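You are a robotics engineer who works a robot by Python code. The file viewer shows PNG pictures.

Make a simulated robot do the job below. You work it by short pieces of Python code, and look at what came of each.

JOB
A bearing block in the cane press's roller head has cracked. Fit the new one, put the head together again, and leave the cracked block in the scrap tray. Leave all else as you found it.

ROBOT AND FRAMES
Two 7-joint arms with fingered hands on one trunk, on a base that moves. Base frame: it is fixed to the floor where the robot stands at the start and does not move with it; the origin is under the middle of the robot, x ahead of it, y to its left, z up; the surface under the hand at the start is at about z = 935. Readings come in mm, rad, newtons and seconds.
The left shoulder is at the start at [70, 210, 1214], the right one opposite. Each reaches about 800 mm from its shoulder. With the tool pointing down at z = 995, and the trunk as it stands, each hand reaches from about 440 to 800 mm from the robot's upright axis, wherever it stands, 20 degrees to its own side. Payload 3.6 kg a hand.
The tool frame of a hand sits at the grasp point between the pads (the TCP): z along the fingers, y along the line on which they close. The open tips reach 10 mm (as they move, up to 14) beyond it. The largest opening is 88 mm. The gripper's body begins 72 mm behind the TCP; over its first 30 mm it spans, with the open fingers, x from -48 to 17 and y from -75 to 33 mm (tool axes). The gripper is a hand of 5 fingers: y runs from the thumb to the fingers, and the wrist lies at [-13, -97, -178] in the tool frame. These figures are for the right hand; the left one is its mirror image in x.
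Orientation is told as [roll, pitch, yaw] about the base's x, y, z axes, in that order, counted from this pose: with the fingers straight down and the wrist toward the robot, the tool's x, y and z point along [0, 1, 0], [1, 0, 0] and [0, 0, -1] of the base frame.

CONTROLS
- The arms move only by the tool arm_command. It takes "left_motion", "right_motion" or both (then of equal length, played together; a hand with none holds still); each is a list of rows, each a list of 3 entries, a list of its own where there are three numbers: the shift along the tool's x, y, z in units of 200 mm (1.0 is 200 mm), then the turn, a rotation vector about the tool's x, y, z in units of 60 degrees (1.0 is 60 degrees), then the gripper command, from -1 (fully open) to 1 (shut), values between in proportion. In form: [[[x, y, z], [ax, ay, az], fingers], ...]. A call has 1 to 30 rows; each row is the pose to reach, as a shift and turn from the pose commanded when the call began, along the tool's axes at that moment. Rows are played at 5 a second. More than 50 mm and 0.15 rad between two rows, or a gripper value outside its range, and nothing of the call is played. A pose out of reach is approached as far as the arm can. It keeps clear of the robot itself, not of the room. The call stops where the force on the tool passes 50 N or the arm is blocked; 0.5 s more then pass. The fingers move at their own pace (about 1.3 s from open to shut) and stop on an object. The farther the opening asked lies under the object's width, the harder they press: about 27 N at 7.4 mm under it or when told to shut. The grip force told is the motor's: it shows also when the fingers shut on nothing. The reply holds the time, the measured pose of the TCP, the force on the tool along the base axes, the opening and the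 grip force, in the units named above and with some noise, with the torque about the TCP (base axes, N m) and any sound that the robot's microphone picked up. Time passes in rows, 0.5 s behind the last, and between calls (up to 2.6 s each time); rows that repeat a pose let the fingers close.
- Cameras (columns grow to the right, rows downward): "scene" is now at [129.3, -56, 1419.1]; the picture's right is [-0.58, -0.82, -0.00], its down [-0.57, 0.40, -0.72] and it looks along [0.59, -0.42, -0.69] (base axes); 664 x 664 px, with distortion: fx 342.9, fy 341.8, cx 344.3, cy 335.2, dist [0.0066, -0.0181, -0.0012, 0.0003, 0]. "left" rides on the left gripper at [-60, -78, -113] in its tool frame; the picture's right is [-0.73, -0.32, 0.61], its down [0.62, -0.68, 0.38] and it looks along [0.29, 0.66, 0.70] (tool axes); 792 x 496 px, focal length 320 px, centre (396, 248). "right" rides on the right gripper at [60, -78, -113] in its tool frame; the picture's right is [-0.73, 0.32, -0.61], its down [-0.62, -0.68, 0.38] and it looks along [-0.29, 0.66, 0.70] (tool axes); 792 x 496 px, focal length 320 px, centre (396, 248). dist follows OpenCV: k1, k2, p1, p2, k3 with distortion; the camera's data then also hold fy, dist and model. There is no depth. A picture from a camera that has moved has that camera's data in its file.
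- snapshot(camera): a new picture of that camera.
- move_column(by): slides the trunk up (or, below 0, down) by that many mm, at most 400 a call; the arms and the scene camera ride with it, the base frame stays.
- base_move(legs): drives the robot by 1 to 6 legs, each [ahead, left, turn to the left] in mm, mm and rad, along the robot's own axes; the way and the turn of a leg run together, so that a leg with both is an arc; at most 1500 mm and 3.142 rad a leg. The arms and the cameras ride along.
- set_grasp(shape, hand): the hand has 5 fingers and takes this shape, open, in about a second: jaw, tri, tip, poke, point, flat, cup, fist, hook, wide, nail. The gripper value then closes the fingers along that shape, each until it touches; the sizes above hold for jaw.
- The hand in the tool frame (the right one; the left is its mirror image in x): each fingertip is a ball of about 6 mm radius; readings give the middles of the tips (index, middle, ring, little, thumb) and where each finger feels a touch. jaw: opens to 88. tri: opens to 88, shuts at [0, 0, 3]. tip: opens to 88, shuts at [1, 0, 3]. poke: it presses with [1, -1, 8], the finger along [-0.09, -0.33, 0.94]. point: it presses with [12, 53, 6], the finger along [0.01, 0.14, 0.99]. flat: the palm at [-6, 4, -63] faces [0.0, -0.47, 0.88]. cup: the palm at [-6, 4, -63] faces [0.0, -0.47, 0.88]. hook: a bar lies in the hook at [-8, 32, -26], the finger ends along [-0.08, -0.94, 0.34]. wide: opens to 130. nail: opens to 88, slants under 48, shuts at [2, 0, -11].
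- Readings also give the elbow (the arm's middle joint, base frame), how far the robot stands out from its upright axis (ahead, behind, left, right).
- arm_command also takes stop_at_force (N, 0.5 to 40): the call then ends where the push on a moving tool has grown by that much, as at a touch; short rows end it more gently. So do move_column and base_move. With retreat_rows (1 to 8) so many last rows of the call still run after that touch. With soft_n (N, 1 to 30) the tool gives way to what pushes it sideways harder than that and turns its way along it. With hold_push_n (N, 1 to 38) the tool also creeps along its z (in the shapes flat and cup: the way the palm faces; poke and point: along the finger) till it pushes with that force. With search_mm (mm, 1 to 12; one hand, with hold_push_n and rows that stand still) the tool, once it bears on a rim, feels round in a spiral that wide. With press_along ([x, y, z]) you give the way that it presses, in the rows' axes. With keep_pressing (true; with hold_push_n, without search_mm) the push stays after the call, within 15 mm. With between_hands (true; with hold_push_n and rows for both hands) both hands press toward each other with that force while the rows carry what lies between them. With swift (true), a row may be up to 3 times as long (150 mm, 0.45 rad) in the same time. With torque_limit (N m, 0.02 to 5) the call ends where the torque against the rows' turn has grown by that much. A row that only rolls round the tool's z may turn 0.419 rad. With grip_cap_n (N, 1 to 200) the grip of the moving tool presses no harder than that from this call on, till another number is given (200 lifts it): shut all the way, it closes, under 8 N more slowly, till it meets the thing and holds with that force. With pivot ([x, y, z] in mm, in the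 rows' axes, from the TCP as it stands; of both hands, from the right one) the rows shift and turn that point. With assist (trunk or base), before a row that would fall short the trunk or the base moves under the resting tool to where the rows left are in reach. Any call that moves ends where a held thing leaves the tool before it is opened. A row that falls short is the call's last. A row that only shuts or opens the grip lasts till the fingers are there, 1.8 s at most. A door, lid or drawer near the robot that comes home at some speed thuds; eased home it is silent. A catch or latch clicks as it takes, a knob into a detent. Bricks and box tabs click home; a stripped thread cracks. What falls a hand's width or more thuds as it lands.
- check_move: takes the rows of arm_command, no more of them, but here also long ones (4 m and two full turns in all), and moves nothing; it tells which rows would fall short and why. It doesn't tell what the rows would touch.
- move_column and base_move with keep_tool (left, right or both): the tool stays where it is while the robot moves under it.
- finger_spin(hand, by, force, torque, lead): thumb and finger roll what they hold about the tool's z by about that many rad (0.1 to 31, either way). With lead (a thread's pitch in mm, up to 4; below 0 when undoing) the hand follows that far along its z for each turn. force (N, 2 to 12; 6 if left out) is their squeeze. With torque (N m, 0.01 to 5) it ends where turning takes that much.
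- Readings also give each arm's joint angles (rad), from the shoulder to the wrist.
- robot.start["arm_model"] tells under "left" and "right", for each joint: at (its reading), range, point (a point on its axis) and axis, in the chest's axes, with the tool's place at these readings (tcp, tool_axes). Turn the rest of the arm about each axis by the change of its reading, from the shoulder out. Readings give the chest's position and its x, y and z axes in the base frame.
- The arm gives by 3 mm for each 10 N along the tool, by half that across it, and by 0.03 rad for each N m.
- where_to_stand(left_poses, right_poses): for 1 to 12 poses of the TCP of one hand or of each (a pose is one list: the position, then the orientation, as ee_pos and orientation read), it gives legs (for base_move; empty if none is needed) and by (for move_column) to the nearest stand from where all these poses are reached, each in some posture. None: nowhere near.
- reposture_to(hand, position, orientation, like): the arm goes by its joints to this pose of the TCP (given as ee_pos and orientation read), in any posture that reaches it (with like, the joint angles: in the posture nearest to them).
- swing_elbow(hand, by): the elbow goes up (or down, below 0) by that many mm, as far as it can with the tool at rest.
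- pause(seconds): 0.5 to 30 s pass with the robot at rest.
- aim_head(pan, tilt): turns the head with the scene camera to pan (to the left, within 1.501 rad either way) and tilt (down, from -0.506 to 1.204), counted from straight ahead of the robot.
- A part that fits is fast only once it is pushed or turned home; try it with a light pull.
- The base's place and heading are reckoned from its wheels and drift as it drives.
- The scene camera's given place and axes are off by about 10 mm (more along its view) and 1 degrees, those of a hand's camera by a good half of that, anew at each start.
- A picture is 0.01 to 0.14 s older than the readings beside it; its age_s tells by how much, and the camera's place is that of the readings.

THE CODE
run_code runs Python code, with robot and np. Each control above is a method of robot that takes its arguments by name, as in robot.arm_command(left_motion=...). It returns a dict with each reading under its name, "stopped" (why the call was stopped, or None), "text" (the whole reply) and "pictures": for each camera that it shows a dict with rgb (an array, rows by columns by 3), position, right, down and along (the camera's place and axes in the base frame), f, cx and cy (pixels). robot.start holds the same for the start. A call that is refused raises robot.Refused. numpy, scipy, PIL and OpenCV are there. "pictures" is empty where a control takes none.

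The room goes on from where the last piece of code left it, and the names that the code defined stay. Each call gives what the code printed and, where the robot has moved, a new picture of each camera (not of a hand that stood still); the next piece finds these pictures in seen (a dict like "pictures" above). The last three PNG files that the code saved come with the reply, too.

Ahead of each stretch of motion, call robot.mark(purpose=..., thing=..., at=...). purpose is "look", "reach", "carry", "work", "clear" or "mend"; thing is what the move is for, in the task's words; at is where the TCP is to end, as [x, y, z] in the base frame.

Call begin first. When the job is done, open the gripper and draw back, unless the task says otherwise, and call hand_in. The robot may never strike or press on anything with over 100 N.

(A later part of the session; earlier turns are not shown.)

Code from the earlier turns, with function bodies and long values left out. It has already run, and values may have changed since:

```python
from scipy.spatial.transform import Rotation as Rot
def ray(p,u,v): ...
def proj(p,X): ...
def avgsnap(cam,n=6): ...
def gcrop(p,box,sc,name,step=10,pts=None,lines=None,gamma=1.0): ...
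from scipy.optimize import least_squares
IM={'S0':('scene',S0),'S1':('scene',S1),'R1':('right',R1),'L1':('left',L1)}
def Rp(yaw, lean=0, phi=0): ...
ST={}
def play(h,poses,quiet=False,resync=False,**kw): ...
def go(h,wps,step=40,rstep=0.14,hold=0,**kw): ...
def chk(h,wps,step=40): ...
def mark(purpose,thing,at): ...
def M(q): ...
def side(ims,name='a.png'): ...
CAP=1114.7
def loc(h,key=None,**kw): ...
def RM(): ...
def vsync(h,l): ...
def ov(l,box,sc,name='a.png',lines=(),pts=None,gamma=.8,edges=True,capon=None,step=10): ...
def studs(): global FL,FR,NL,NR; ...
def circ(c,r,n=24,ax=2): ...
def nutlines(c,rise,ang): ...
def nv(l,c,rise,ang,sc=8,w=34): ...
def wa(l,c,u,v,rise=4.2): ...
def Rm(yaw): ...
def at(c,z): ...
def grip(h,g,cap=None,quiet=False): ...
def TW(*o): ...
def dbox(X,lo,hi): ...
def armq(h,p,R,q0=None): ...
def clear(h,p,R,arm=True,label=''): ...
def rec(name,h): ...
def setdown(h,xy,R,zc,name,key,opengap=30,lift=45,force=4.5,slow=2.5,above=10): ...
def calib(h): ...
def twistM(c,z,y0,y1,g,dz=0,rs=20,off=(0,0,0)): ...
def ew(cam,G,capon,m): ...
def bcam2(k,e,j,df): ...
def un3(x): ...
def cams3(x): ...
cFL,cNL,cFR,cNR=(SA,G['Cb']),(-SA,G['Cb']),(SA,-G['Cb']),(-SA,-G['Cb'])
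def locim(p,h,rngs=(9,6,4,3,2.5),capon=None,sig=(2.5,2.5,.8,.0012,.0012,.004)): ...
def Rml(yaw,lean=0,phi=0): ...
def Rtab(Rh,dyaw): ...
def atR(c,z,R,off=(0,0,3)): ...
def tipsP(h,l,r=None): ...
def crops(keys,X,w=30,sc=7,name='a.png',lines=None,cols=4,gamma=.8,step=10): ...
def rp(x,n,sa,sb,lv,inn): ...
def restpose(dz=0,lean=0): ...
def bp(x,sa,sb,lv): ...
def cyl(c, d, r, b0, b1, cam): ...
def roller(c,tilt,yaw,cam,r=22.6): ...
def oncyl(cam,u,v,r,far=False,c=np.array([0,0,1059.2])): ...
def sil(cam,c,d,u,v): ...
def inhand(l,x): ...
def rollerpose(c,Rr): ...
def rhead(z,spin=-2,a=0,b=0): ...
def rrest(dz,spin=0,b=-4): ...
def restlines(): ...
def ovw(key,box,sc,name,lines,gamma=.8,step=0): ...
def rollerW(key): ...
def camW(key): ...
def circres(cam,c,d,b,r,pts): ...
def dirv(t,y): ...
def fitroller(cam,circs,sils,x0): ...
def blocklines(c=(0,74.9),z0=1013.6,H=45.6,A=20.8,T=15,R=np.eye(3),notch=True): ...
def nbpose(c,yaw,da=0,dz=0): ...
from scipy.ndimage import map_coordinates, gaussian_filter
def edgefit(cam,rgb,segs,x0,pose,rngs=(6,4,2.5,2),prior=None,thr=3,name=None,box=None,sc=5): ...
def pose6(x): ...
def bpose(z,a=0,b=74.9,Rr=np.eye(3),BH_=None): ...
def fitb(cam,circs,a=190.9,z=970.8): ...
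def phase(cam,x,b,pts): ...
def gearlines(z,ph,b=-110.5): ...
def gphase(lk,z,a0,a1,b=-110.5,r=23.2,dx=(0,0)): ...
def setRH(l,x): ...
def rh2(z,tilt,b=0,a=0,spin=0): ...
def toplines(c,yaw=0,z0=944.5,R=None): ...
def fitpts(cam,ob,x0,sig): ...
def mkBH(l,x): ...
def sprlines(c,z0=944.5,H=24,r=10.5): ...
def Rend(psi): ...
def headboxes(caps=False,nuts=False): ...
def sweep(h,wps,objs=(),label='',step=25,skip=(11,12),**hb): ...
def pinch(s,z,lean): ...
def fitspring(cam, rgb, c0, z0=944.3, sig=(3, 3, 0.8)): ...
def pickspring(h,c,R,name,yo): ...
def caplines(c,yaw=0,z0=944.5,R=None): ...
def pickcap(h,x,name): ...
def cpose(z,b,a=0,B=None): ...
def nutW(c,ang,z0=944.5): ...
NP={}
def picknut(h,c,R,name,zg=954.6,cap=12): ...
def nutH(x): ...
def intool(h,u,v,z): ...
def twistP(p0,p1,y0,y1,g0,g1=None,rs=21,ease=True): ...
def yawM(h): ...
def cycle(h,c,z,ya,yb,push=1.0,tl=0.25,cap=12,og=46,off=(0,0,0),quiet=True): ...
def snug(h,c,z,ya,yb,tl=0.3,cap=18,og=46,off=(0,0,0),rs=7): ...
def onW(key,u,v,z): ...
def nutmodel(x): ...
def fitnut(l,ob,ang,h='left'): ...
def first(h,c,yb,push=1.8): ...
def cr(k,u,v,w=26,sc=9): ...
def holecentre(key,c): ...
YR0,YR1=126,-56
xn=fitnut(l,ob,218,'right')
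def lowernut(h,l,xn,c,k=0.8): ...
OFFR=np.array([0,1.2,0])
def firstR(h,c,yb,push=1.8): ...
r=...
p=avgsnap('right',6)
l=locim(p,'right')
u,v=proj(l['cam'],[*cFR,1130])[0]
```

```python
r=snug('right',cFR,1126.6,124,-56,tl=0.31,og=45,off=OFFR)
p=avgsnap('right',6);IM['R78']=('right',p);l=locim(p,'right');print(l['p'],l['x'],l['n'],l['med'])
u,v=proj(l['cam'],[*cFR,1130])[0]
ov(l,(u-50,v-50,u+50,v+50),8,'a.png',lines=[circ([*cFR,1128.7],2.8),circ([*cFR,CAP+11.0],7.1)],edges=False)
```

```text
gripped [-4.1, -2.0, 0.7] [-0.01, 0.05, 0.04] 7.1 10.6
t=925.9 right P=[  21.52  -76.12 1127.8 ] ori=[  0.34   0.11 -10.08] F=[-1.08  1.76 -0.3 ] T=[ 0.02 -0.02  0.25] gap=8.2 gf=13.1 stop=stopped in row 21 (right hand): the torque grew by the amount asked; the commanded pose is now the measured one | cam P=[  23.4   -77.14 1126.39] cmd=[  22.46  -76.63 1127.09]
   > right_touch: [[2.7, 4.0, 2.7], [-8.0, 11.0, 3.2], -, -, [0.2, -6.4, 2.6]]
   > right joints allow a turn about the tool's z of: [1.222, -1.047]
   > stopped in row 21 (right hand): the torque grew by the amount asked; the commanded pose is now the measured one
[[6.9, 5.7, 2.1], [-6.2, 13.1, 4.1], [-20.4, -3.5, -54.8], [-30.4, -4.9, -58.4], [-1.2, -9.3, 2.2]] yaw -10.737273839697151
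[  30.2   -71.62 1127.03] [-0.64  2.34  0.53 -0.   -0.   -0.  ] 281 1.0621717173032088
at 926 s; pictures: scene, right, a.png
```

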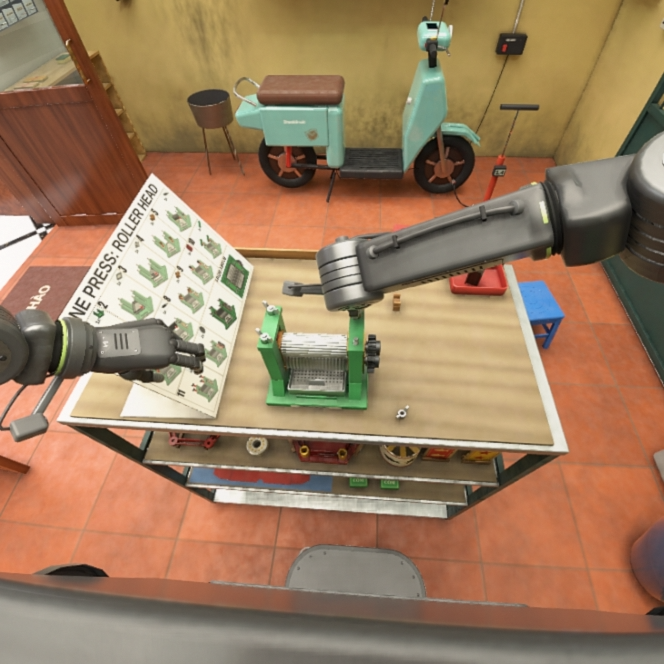

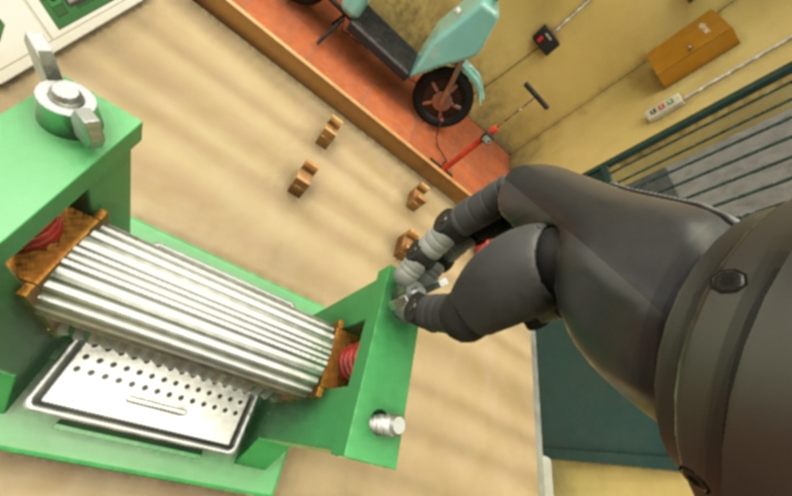

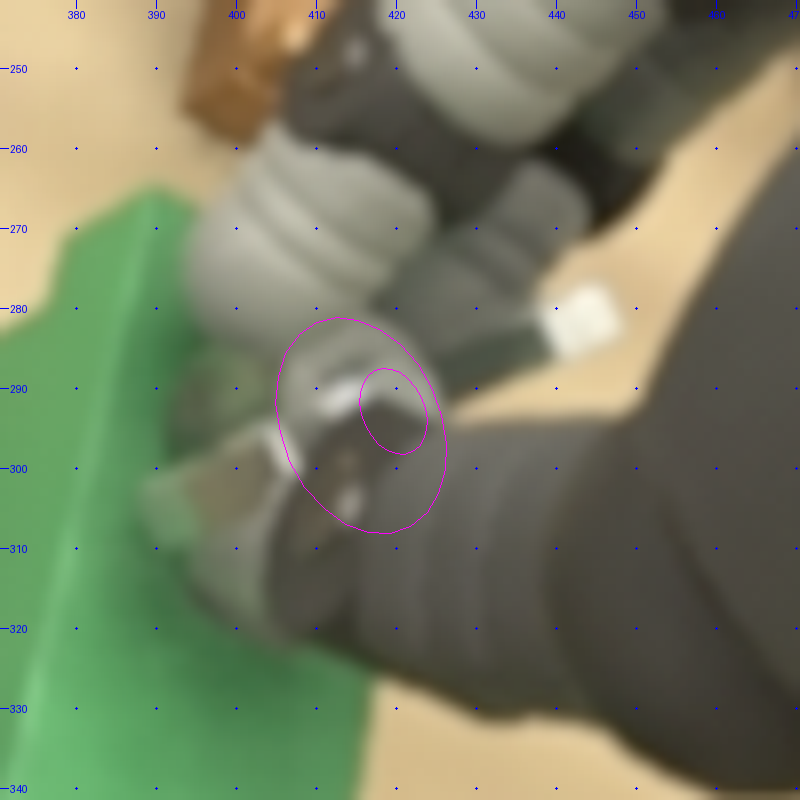

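```python
print(wa(l,cFR,443.3,281.7,0))
def hubdepth(key,uv0,name=None,sc=9):
    """depth of the hub's top under the stud's top, from the edges that face the camera"""
    cam=camW(key);img=gaussian_filter(IM[key][1]['rgb'].astype(float),(.5,.5,0))
    o,d=ray(cam,*uv0);c0=o+d*(1128.7-o[2])/d[2]
    az=np.arctan2(o[1]-c0[1],o[0]-c0[0]);out={}
    x=np.array([c0[0],c0[1],3.0,2.85,7.0])
    spec=[(0,np.radians(np.arange(-80,81,8))),(1,np.radians(np.arange(-75,76,5)))]
    def pts(x,i,t):
        r_,z=(x[3],1128.7) if i==0 else (x[4],1128.7-x[2])
        return np.stack([x[0]+r_*np.cos(az+t),x[1]+r_*np.sin(az+t),z+0*t],1)
    for rng in (2.5,1.5,1.2):
        D=[]
        for i,t in spec:
            Q=proj(cam,pts(x,i,t));T=proj(cam,pts(x,i,t+.01))-Q;T/=np.linalg.norm(T,axis=1)[:,None];N=np.c_[T[:,1],-T[:,0]]
            cen=proj(cam,pts(x,i,t).mean(0))[0];N*=np.sign(((Q-cen)*N).sum(1).mean())
            s=np.arange(-rng-.5,rng+.51,.1);P=Q[:,None]+N[:,None]*s[None,:,None]
            V=map_coordinates(img.mean(2),[P[...,1],P[...,0]],order=3);g=-(V[:,10:]-V[:,:-10]);j=g.argmax(1);ok=(g.max(1)>12)&(j>0)&(j<g.shape[1]-1)
            D.append((i,t[ok],(Q+N*s[5:-5][j][:,None])[ok],N[ok]))
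        f=lambda x:np.r_[np.concatenate([((proj(cam,pts(x,i,t))-Mq)*N).sum(1) for i,t,Mq,N in D]),(x[3]-RST)/.02,(x[4]-RHB)/.02]
        o_=least_squares(f,x,loss='soft_l1',f_scale=.2);x=o_.x
    u,v=uv0;im=gcrop(IM[key][1],(u-22,v-22,u+26,v+26),sc,None,step=0,pts=np.vstack([d[2] for d in D]))
    print(key,'depth %.2f'%x[2],'r',x[3:],'n',[len(d[1]) for d in D],'rms %.2f'%np.std(o_.fun),'view %.0f'%np.degrees(np.arccos(-d[2])));return im
RST,RHB=2.9,7.0
side([hubdepth('L7',(329.5,437)),hubdepth('L95',(334.7,438.7)),hubdepth('L96',(332.7,439.5))],'a.png')
side([hubdepth('L6',(489,206)),hubdepth('L93',(470,213)),hubdepth('L94',(459.6,201.5))],'b.png')
side([hubdepth('L90',(437,326.3)),hubdepth('L99',(431.3,324.8))],'c.png')
```

```text
(np.float64(-45.4), np.float64(14.4))
L7 depth 2.87 r [2.9 7. ] n [21, 21] rms 0.20 view 47
L95 depth 3.06 r [2.9 7. ] n [20, 30] rms 0.23 view 47
L96 depth 3.04 r [2.9 7. ] n [19, 31] rms 0.29 view 47
L6 depth 2.89 r [2.9 7. ] n [21, 23] rms 0.21 view 38
L93 depth 3.18 r [2.9 7. ] n [21, 24] rms 0.19 view 39
L94 depth 3.03 r [2.9 7. ] n [21, 24] rms 0.17 view 42
L90 depth 2.89 r [2.9 7. ] n [21, 31] rms 0.23 view 33
L99 depth 3.05 r [2.9 7. ] n [21, 31] rms 0.19 view 34
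at 926 s; pictures: a.png, b.png, c.png
```

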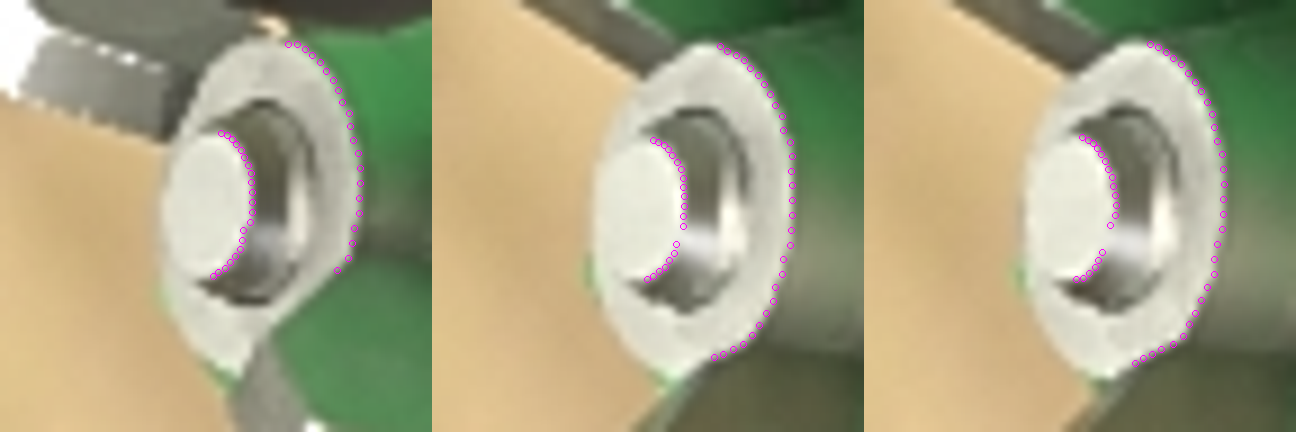

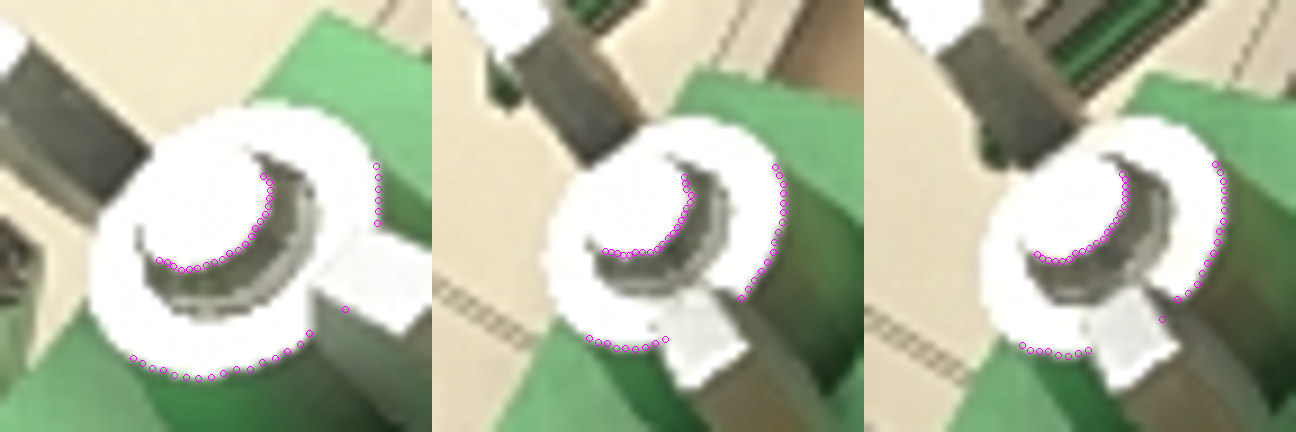

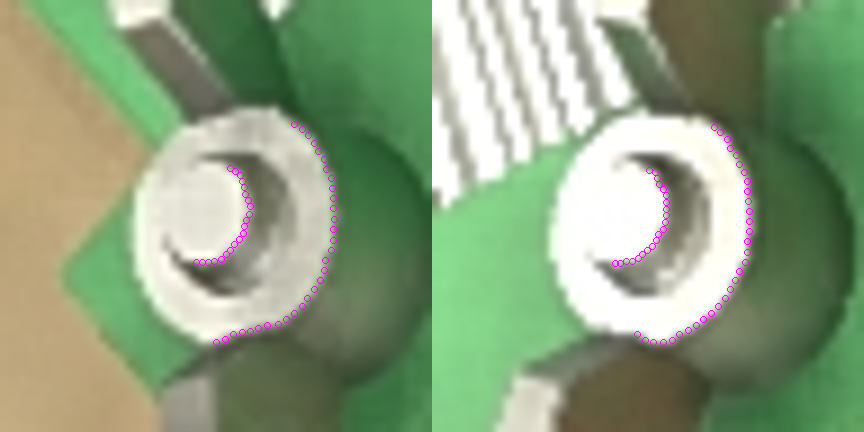

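```python
p0=ST['right']['p'].copy();c_,ang=NP['NR'];Rg=Rp(50)
wps=[(p0+[0,0,16],None,40),(p0+[-6,-8,34],Rm(-2),40),((-45,-140,1158),Rp(28),38),((-86,-174,1105),Rg,35),(np.r_[c_,977]-Rg@[0,1.2,0],Rg,33)]
sweep('right',wps[1:],caps=True,label='down',objs=[('nutFR',at(cFR,CAP)-[19,19,0],at(cFR,CAP)+[19,19,20])])
ST0=dict(ST['right']);ST['right']=dict(p=wps[1][0],R=wps[1][1],g=40)
sweep('right',wps[2:],caps=True,label='down',objs=[('nutFR',at(cFR,CAP)-[19,19,0],at(cFR,CAP)+[19,19,20])])
ST['right']=ST0
chk('right',wps)
```

```text
down 19 rows {'sheet': (299, 8, 0), 'head': (-3, 20, 0), 'table': (24, 19, 18), 'nutFR': (3, 19, 0), 'ikmargin': (16, 0, 0)}
down 16 rows {'sheet': (325, 18, 15), 'head': (22, 18, 11), 'table': (24, 19, 15), 'nutFR': (17, 19, 2), 'ikmargin': (21, 0, 0)}
every row is in reach
right fingertips at the last pose, as now bent (base frame): [[384.0, -312.0, 974.0], [396.0, -320.0, 972.0], [390.0, -342.0, 1031.0], [394.0, -351.0, 1035.0], [375.0, -327.0, 974.0]]
at 926 s; pictures: scene
```

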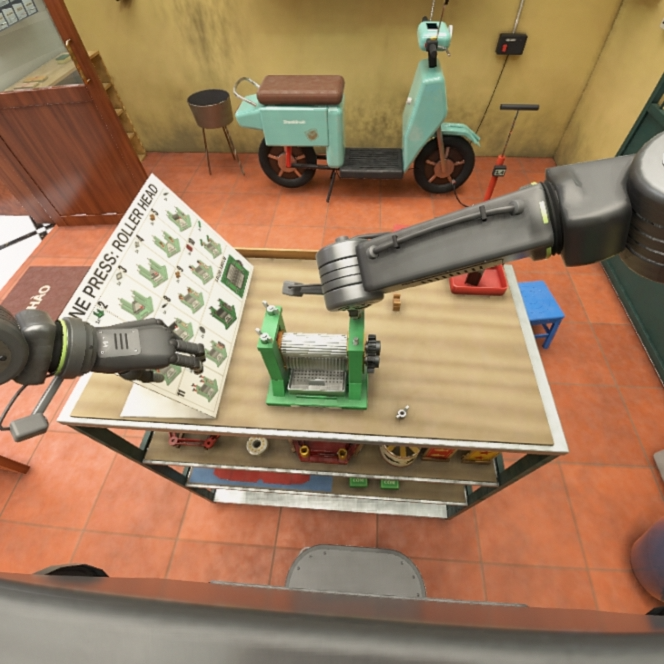

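```python
mark('clear','far-right wing nut',wps[1][0])
r=grip('right',44,quiet=True);print(r['right_force'],r['right_ft_torque'])
mark('reach','near-right wing nut',[*c_,954.7])
wps[0]=(wps[0][0],None,44)
r=go('right',wps,step=34)
IM['R79']=('right',avgsnap('right',4))
hc=holecentre('R79',c_);c3=onW('R79',hc[0],hc[1],955.5)[:2];print(hc,c3)
u,v=hc[:2];ovw('R79',(u-60,v-60,u+60,v+60),7,'a.png',nutW(c3,NP['NR'][1]),step=10)
lr=loc('right')
```

```text
[-0.4, 0.4, 0.1] [-0.01, -0.01, 0.0]
t=931.3 right P=[ -91.27 -173.57  976.3 ] ori=[ 0.   -0.11 49.57] F=[-0.61 -0.4   0.2 ] T=[-0.   -0.02  0.01] gap=33.0 gf=0.0 stop=None | cam P=[ -90.23 -174.36  976.61] cmd=[ -89.34 -174.18  977.  ]
   > right joints allow a turn about the tool's z of: [0.873, -0.524]
(np.float64(390.97520661157023), np.float64(298.91735537190084), 121) [ -88.05 -173.15]
loc right: tool in head frame [ -82.62 -168.38  976.24] ori [ 0.01 -0.06 48.87] corr [ 0.93  1.14 -0.32] [0.04 0.03 0.05] n=111 med=0.52 sd=[0.48 0.45 0.29]
at 931 s; pictures: scene, right, a.png
```

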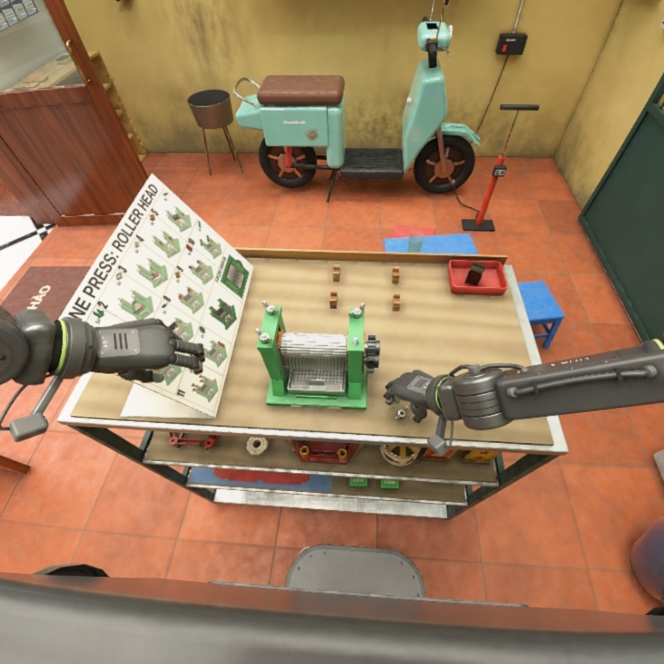

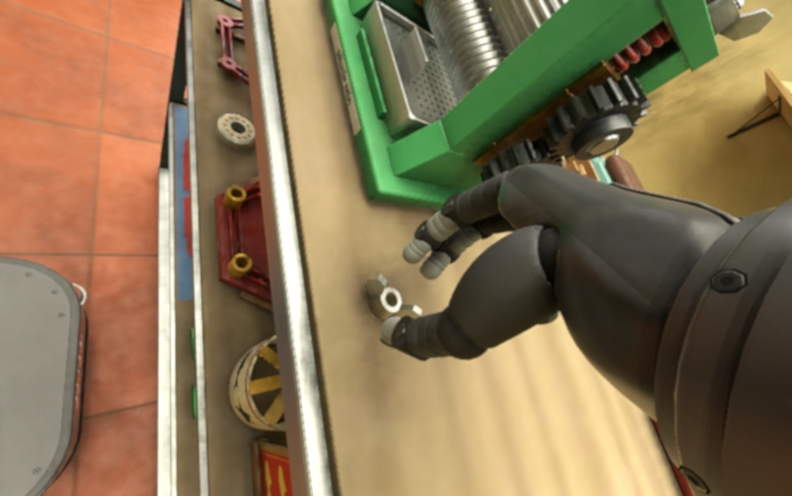

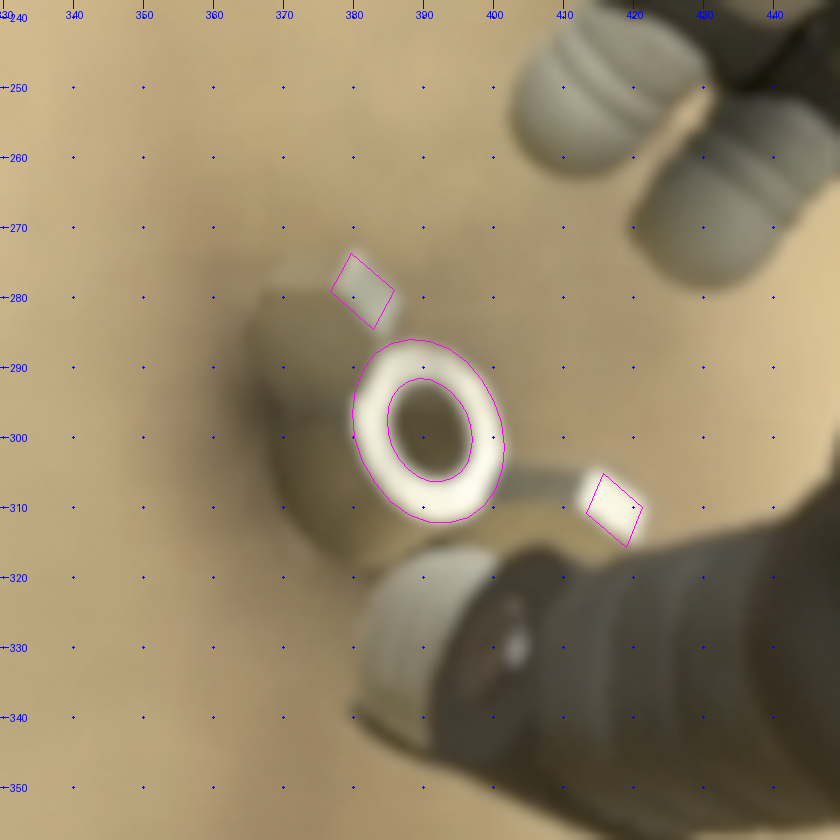

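```python
r=picknut('right',np.array([-88.2,-173.1]),Rp(49),'near-right wing nut',zg=954.9)
IM['R80']=('right',avgsnap('right',4))
u,v=proj(camW('R80'),[-88.2,-173.1,955.5])[0];ovw('R80',(u-50,v-50,u+50,v+50),8,'a.png',nutW((-88.2,-173.1),NP['NR'][1]),step=10)
p0=ST['right']['p'].copy()
wps=[(p0+[0,-2,45],None,None),((-86,-174,1105),Rp(60),None),((-66,-130,1156),Rp(92),None),(at(cNR,1153),Rm(YR0-5),None),(at(cNR,1145),Rm(YR0),None)]
sweep('right',wps,caps=True,label='carry',objs=[('nutFR',at(cFR,CAP)-[19,19,0],at(cFR,CAP)+[19,19,20])]);chk('right',wps+[(at(cNR,1128),None,None),(None,Rm(40),None),(None,Rm(-56),None)])
```

```text
t=933.0 right P=[ -89.76 -172.37  956.4 ] ori=[ 0.    0.   49.57] F=[0.07 0.44 0.  ] T=[ 0.03  0.01 -0.02] gap=29.1 gf=0.0 stop=None | cam P=[ -88.19 -172.58  954.89] cmd=[ -88.86 -173.85  954.9 ]
   > right joints allow a turn about the tool's z of: [0.873, -0.698]
t=934.5 right P=[ -89.76 -172.37  956.3 ] ori=[ 0.    0.   49.57] F=[-0.85  0.05  1.  ] T=[0.01 0.01 0.  ] gap=11.3 gf=9.7 stop=None | cam P=[ -88.14 -172.68  954.91] cmd=[ -88.86 -173.85  954.9 ]
   > left_mean force: [0.17, -0.19, -0.25]
   > right_mean force: [-0.13, -0.21, 0.15]
   > right_touch: [[4.3, 6.8, 3.6], [-3.0, 8.3, 6.3], -, -, [0.4, -5.5, 3.7]]
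   > right joints allow a turn about the tool's z of: [0.873, -0.698]
[[7.9, 10.5, 3.1], [-7.4, 10.7, 2.5], [-21.3, -5.7, -50.9], [-30.6, -6.0, -55.9], [-0.1, -9.7, 2.4]]
carry 22 rows {'sheet': (305, 19, 21), 'head': (18, 20, 21), 'table': (10, 19, 0), 'nutFR': (20, 20, 21), 'ikmargin': (20, 0, 21)}
every row is in reach
right fingertips at the last pose, as now bent (base frame): [[470.0, -254.0, 1125.0], [457.0, -259.0, 1125.0], [438.0, -247.0, 1179.0], [429.0, -249.0, 1184.0], [457.0, -237.0, 1126.0]]
at 934 s; pictures: scene, right, a.png
```

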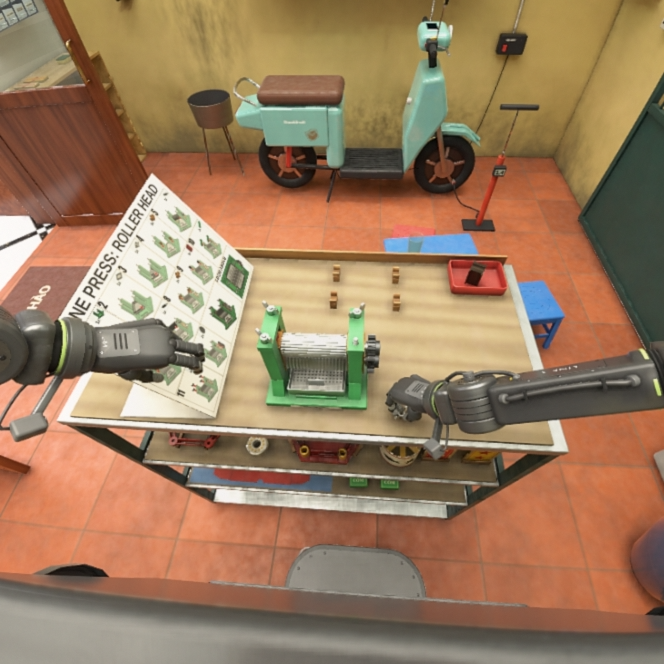

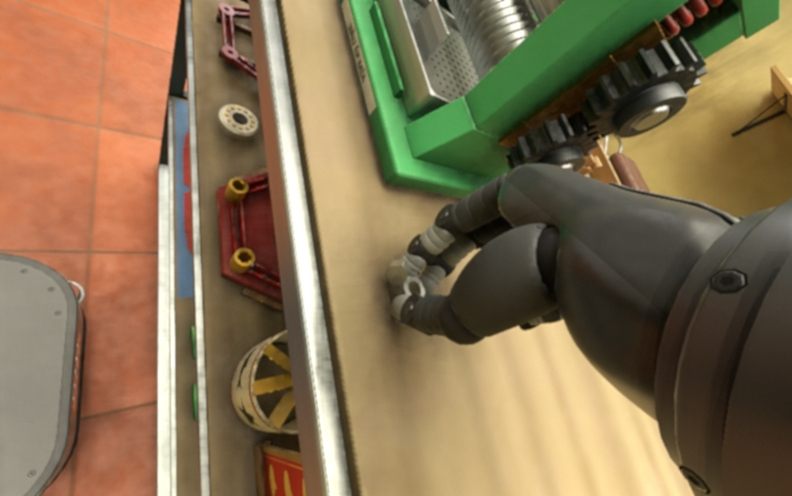

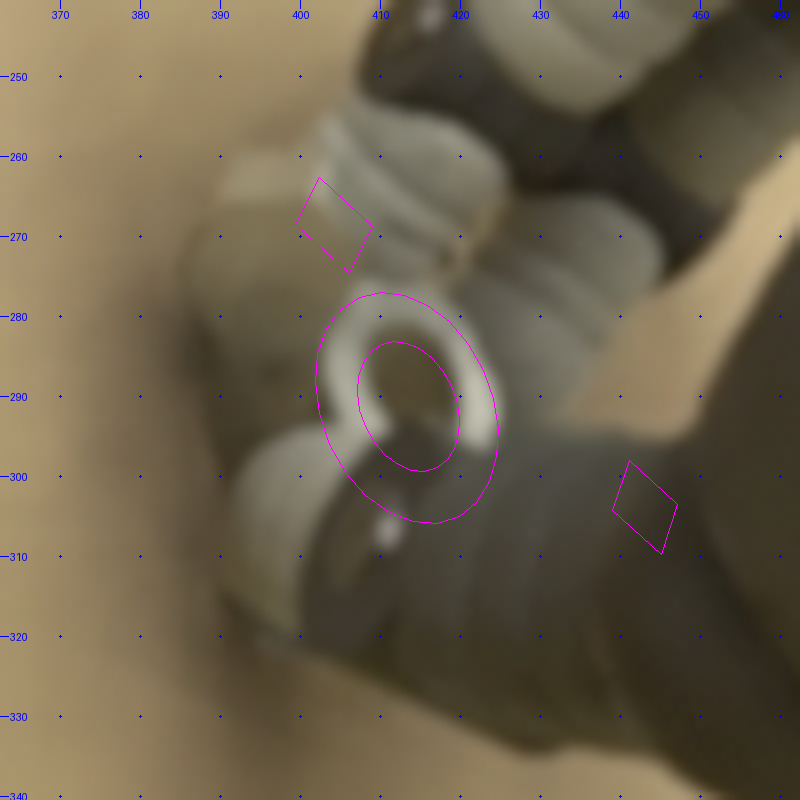

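```python
YR0,YR1=130,-52
wps=[(p0+[0,-2,45],None,None),((-86,-174,1105),Rp(60),None),((-66,-130,1156),Rp(94),None),(at(cNR,1153),Rm(YR0-5),None),(at(cNR,1145)-Rm(YR0)@[0,1.6,0],Rm(YR0),None)]
mark('carry','near-right wing nut',at(cNR,CAP+15))
r=go('right',wps,step=36)
p=avgsnap('right',6);IM['R81']=('right',p);l=locim(p,'right');print(l['p'],l['x'],l['n'],l['med'])
u,v=proj(l['cam'],[*cNR,1138])[0]
ov(l,(u-50,v-50,u+50,v+50),9,'a.png',lines=[circ([*cNR,1128.7],2.8),circ([*cNR,1127.5],4),circ([*cNR,CAP],4)],edges=False)
u,v=proj(l['cam'],[*cFR,1125])[0]
ov(l,(u-50,v-50,u+50,v+50),7,'b.png',lines=[circ([*cFR,1128.7],2.8),circ([*cFR,CAP+11],7.1)],edges=True)
print(r['right_fingertips'])
```

```text
t=938.3 right P=[ -37.38  -80.15 1144.9 ] ori=[  0.11  -0.06 130.58] F=[ 0.65 -0.74 -0.3 ] T=[ 0.02 -0.02 -0.02] gap=9.6 gf=12.5 stop=None | cam P=[ -36.61  -79.15 1143.88] cmd=[ -36.64  -80.25 1145.  ]
   > right_touch: [[4.9, 6.5, 3.1], [-5.5, 7.3, 3.5], -, -, [1.1, -4.6, 3.6]]
   > right joints allow a turn about the tool's z of: [0.873, -0.698]
[ -29.73  -73.57 1144.31] [-0.86  1.44  0.45 -0.   -0.    0.  ] 219 0.4371379175935438
[[7.6, 9.7, 3.2], [-7.7, 9.6, 3.0], [-21.3, -4.0, -54.6], [-31.6, -5.2, -59.0], [-0.4, -8.9, 2.4]]
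at 938 s; pictures: scene, right, a.png, b.png
```

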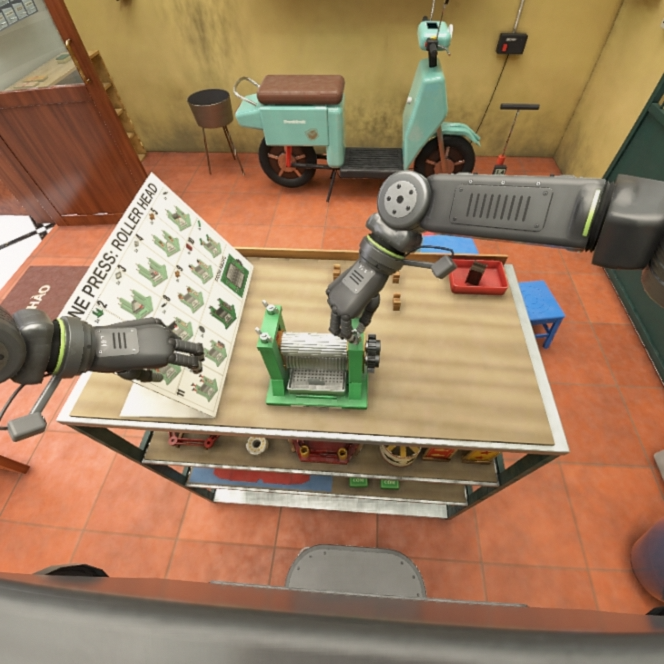

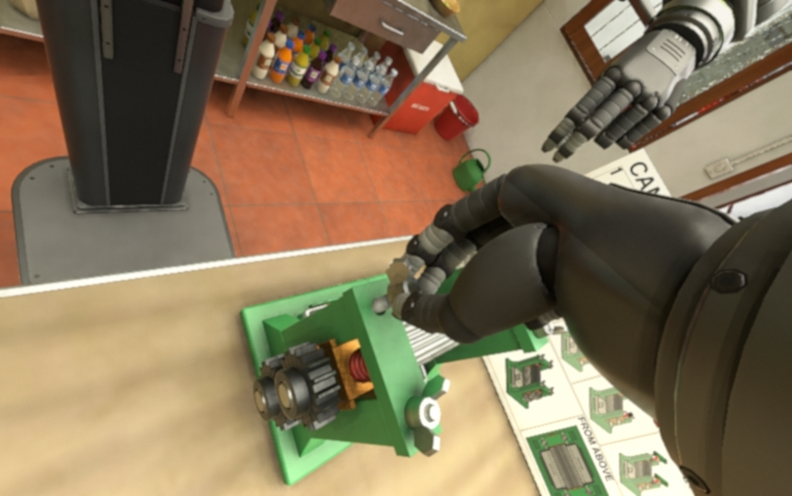

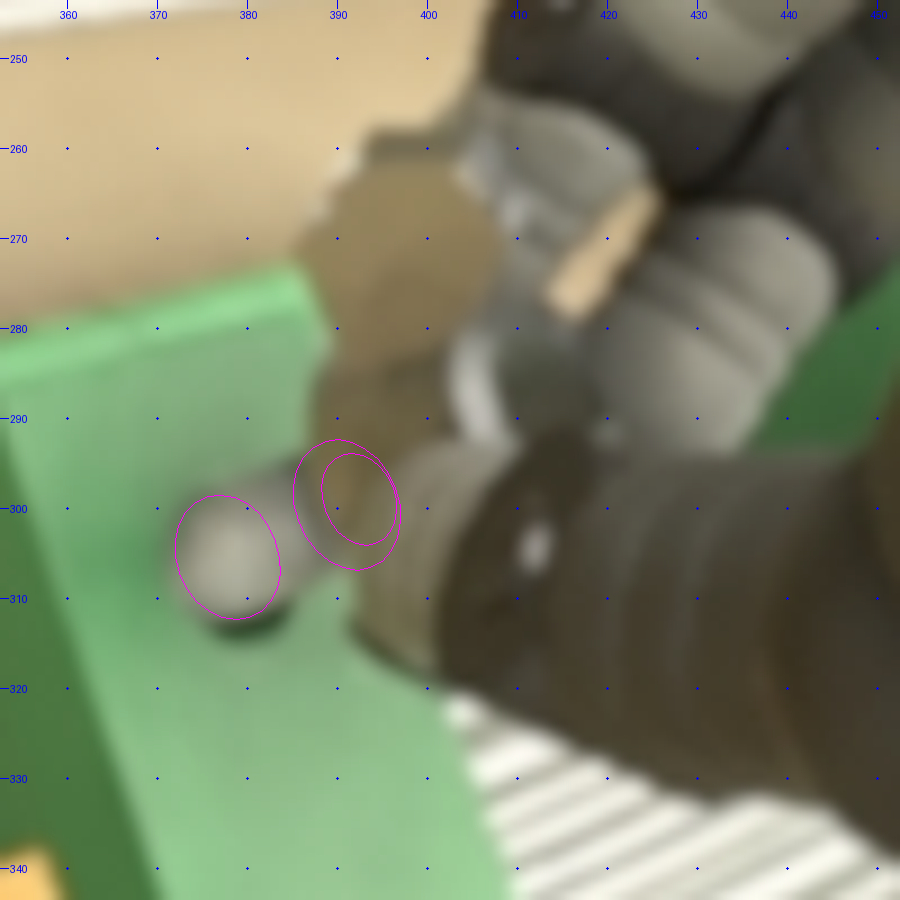

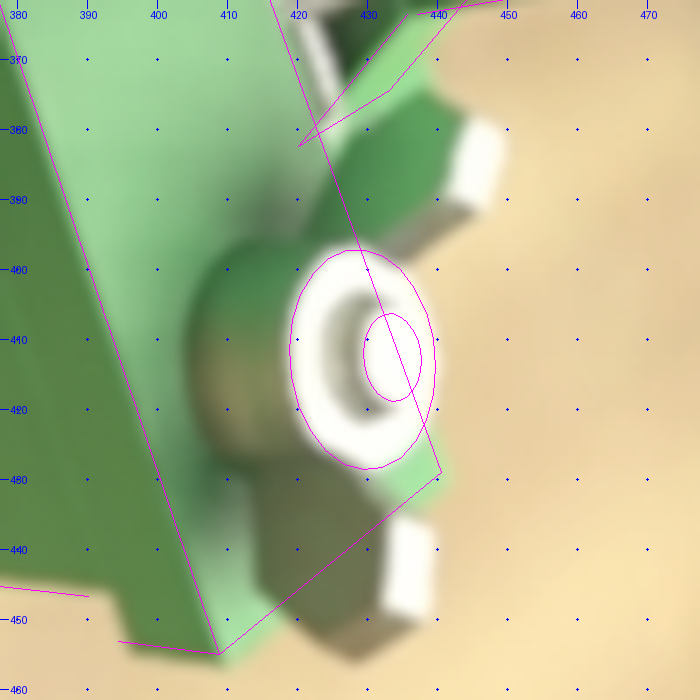

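```python
NCEN=(0.2,1.5,2.8)
ob=[((0,0,11),(413.4,287.6)),((0,0,11),(413.4,287.6)),((10.4,2,19.25),(409,270)),((15.9,2,20.2),(403,261.3)),((18.6,2,14.05),(392.3,262)),((16.4,2,6.9),(385.5,271.8)),((18.6,-2,14.05),(393.5,257.7))]
xn=fitnut(l,ob,212,'right')
ov(l,(365,245,460,325),10,'a.png',lines=nutmodel(xn),edges=False)
```

```text
bottom [ -30.49  -73.46 1133.7 ] tilt [-4.96 -2.75] ang 213.35940356643457 sd [0.35 0.64 0.64 1.65 1.29 1.35] res [ 0.6  0.2  0.6  0.2  1.  -0.1  0.3 -0.1 -2.1  0.8 -0.8 -1.   0.8 -0.2  0.2 -0.4  1.3 -0.6 -0.3]
at 938 s; pictures: a.png
```

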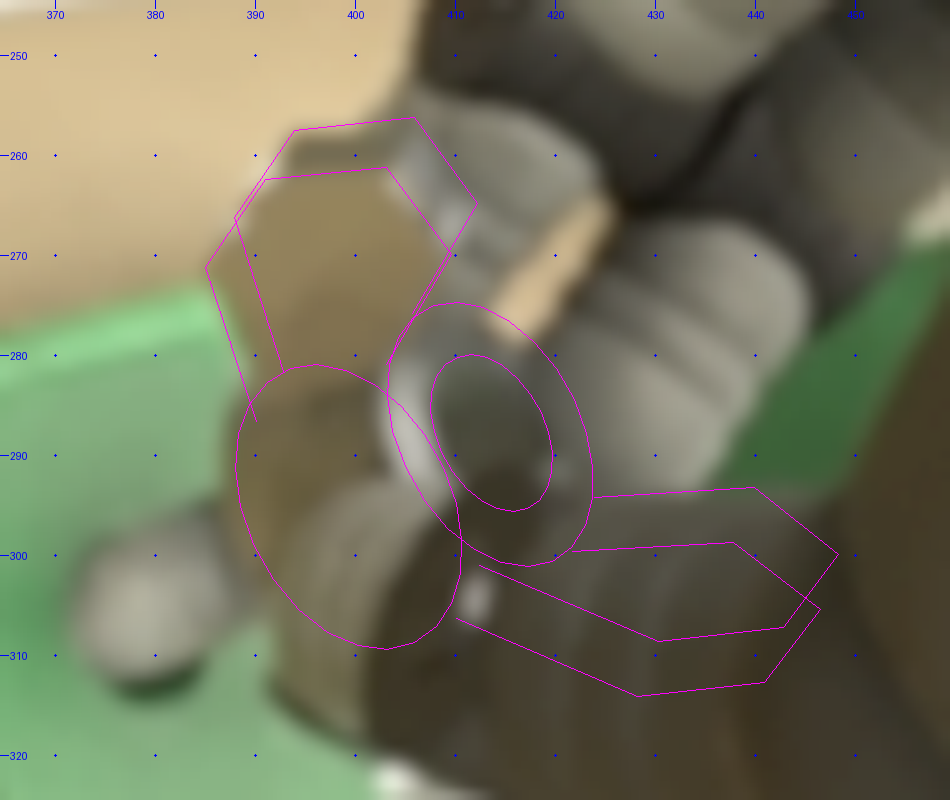

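```python
r=lowernut('right',l,xn,(-30.0,-74.8),k=0.65)
p=avgsnap('right',6);IM['R82']=('right',p);l=locim(p,'right');print(l['p'],l['x'],l['n'],l['med'],r['right_fingertips'])
u,v=proj(l['cam'],[*cNR,1130])[0]
ov(l,(u-45,v-45,u+45,v+45),9,'a.png',lines=[circ([*cNR,1128.7],2.8),circ([*cNR,CAP+16],7.1)],edges=False)
```

```text
t=941.0 right P=[ -37.23  -80.62 1132.4 ] ori=[ -1.03  -3.61 130.76] F=[-0.82  0.27 -0.2 ] T=[ 0.02 -0.04 -0.03] gap=8.5 gf=12.7 stop=stopped in row 11 (right hand): the force on the tool changed by as much as was asked; the commanded pose now lies on the row's line, as far along as the tool got | cam P=[ -35.26  -79.45 1132.14] cmd=[ -36.24  -80.04 1132.27]
   > right_touch: [[4.7, 7.6, 2.4], [-3.5, 5.9, 8.4], -, -, [0.8, -5.8, 2.2]]
   > right joints allow a turn about the tool's z of: [0.873, -0.698]
   > stopped in row 11 (right hand): the force on the tool changed by as much as was asked; the commanded pose now lies on the row's line, as far along as the tool got
[ -28.76  -75.14 1132.51] [-1.39  0.15  0.37  0.   -0.   -0.  ] 200 0.352912173349735 [[7.8, 9.3, 3.1], [-7.6, 7.7, 1.7], [-20.3, -3.2, -54.7], [-31.6, -5.2, -59.0], [1.3, -7.7, 2.2]]
at 941 s; pictures: scene, right, a.png
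```

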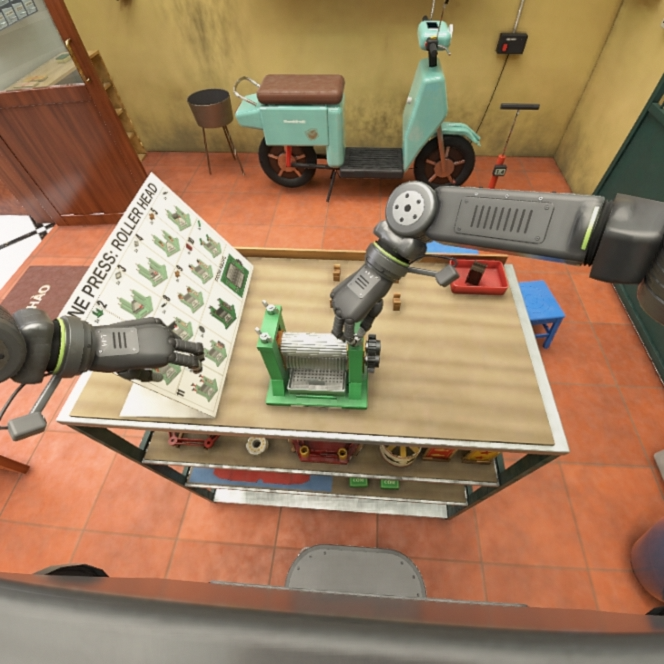

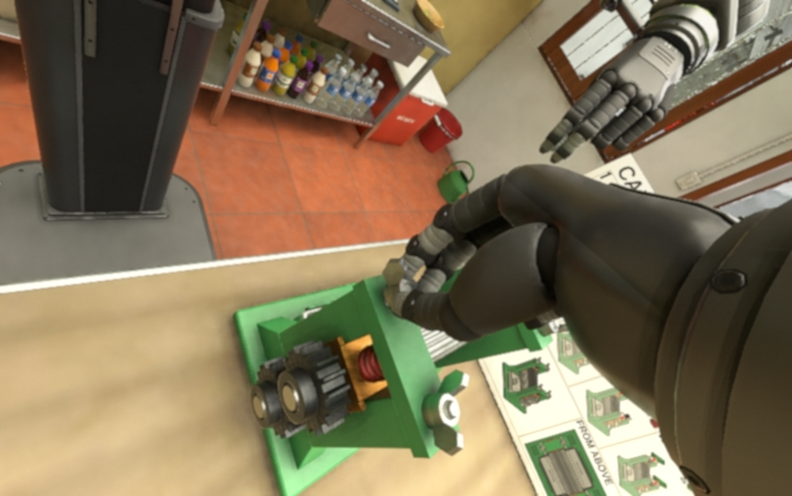

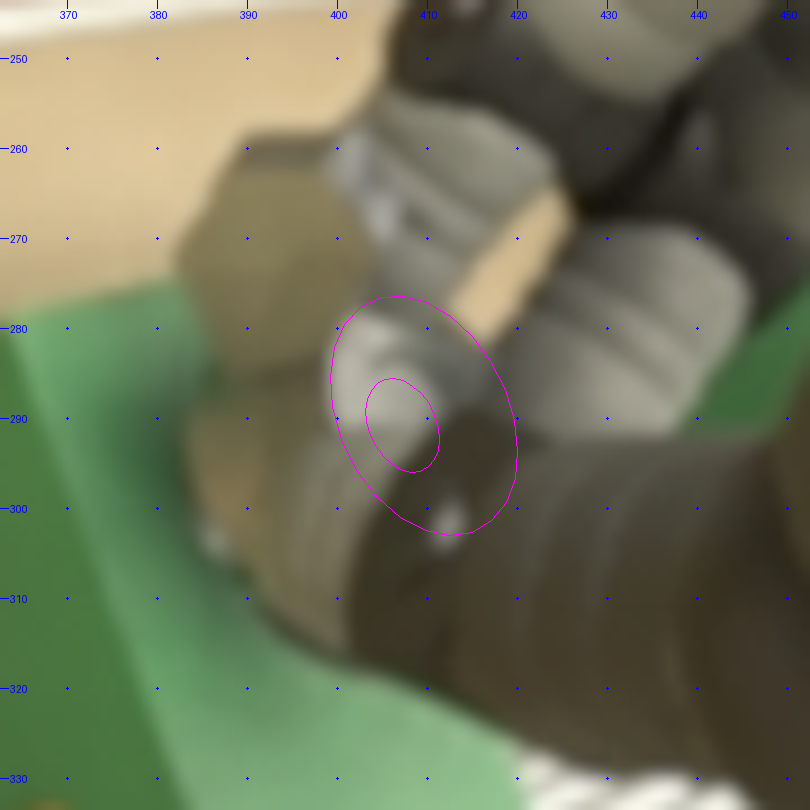

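```python
vsync('right',l)
mark('work','near-right wing nut',at(cNR,CAP+13))
r=firstR('right',cNR,YR1,push=2.5)
if not r['stopped']:
  for k in range(2):
    r=cycle('right',cNR,1128.6-0.62*k,YR0+1,YR1,og=45,off=OFFR)
    if r['stopped']: break
p=avgsnap('right',6);IM['R83']=('right',p);l=locim(p,'right');print(l['p'],l['x'],l['n'],l['med'],r['right_fingertips'])
u,v=proj(l['cam'],[*cNR,1130])[0]
ov(l,(u-45,v-45,u+45,v+45),9,'a.png',lines=[circ([*cNR,1128.7],2.8),circ([*cNR,CAP+14.1],7.1)],edges=False)
```

```text
t=944.3 right P=[ -37.92  -80.42 1131.9 ] ori=[ -0.4   -0.17 -50.87] F=[-0.25  0.13  3.5 ] T=[0.03 0.02 0.  ] gap=8.1 gf=10.6 stop=None | cam P=[ -37.92  -80.02 1130.5 ] cmd=[ -38.43  -78.1  1129.21]
   > right_touch: [[5.0, 6.3, 3.0], [-5.0, 6.7, 7.6], -, -, [-0.8, -7.8, 2.2]]
   > right joints allow a turn about the tool's z of: [0.698, -3.84]
t 952.5 z 1128.9 yaw -52 F [-2.1, 1.8, 1.3] T [0.06, 0.0, 0.06] gap 8.2 None []
t 960.6 z 1126.2 yaw -52 F [-2.9, 3.4, 0.2] T [0.07, 0.02, 0.04] gap 8.0 None []
[ -29.72  -74.57 1125.79] [-0.13  1.18 -1.89  0.    0.   -0.  ] 245 0.44540349650226285 [[8.2, 7.9, 2.9], [-8.4, 8.6, 3.1], [-21.4, -4.2, -55.0], [-30.3, -3.5, -58.3], [-0.1, -9.7, 2.3]]
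at 961 s; pictures: scene, right, a.png
```

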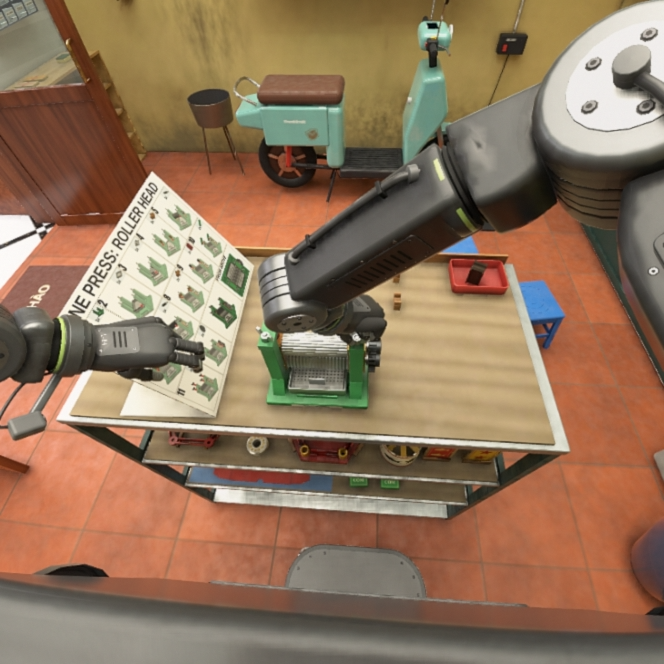

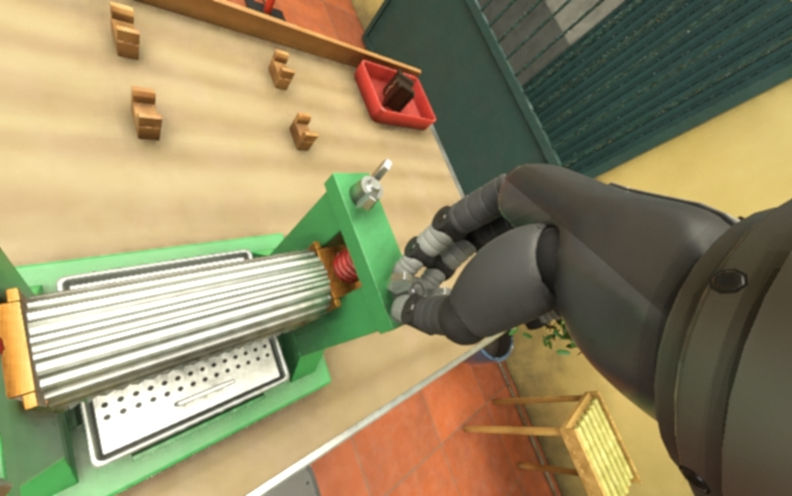

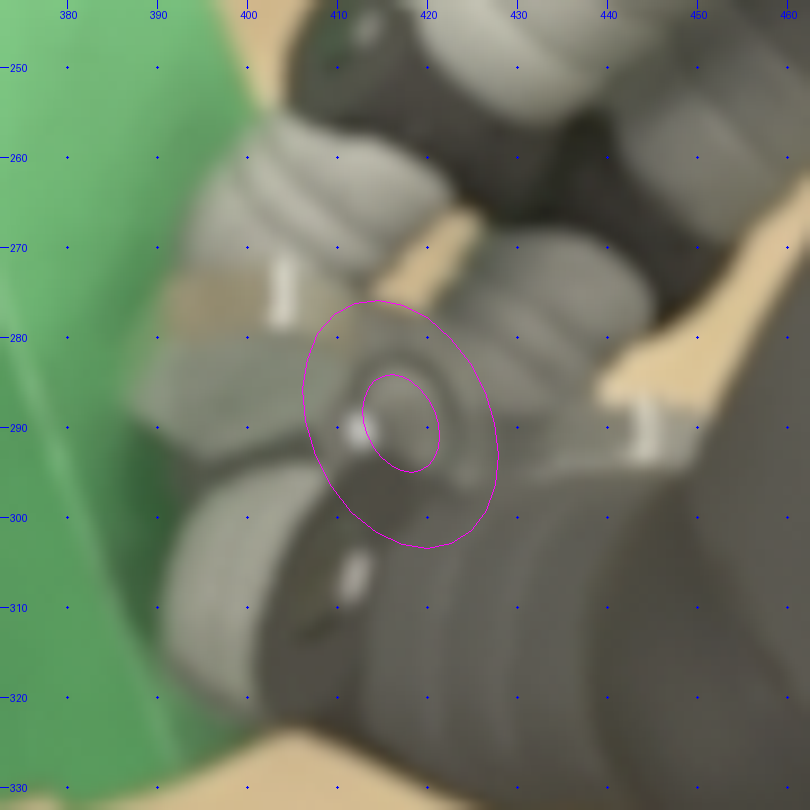

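```python
mark('work','near-right wing nut',at(cNR,CAP+11.5))
for k,z in enumerate((1127.4,1127.0,1126.8,1126.6,1126.5)):
    r=cycle('right',(-30.2,-74.5),z,YR0+1,YR1,push=-0.3,tl=0.2,og=45,off=OFFR)
    if r['stopped']: break
p=avgsnap('right',6);IM['R84']=('right',p);l=locim(p,'right');print(l['p'],l['x'],l['n'],l['med'],r['right_fingertips'])
u,v=proj(l['cam'],[*cNR,1130])[0]
ov(l,(u-45,v-45,u+45,v+45),9,'a.png',lines=[circ([*cNR,1128.7],2.8),circ([*cNR,CAP+11.0],7.1)],edges=False)
```

```text
t 969.0 z 1127.2 yaw -52 F [0.2, 1.1, 0.3] T [0.01, -0.01, 0.03] gap 11.5 None []
t 977.1 z 1126.4 yaw -52 F [0.8, 1.9, 0.6] T [0.01, -0.02, 0.08] gap 9.1 None []
t 985.7 z 1126.7 yaw -52 F [1.8, 3.4, 0.6] T [0.0, -0.02, 0.04] gap 8.8 None []
t 993.6 z 1125.9 yaw -52 F [-0.3, 2.3, -0.8] T [0.02, -0.02, 0.04] gap 10.4 None []
t 1001.7 z 1126.0 yaw -52 F [0.8, 2.8, 0.1] T [0.05, -0.03, 0.03] gap 10.5 None []
[ -29.85  -74.4  1125.27] [-0.22  1.24 -1.92  0.    0.   -0.  ] 247 0.45128477222441665 [[7.0, 9.6, 2.8], [-7.2, 10.9, 2.9], [-21.4, -4.2, -55.0], [-31.3, -4.2, -59.1], [1.1, -10.1, 1.6]]
at 1002 s; pictures: scene, a.png
```

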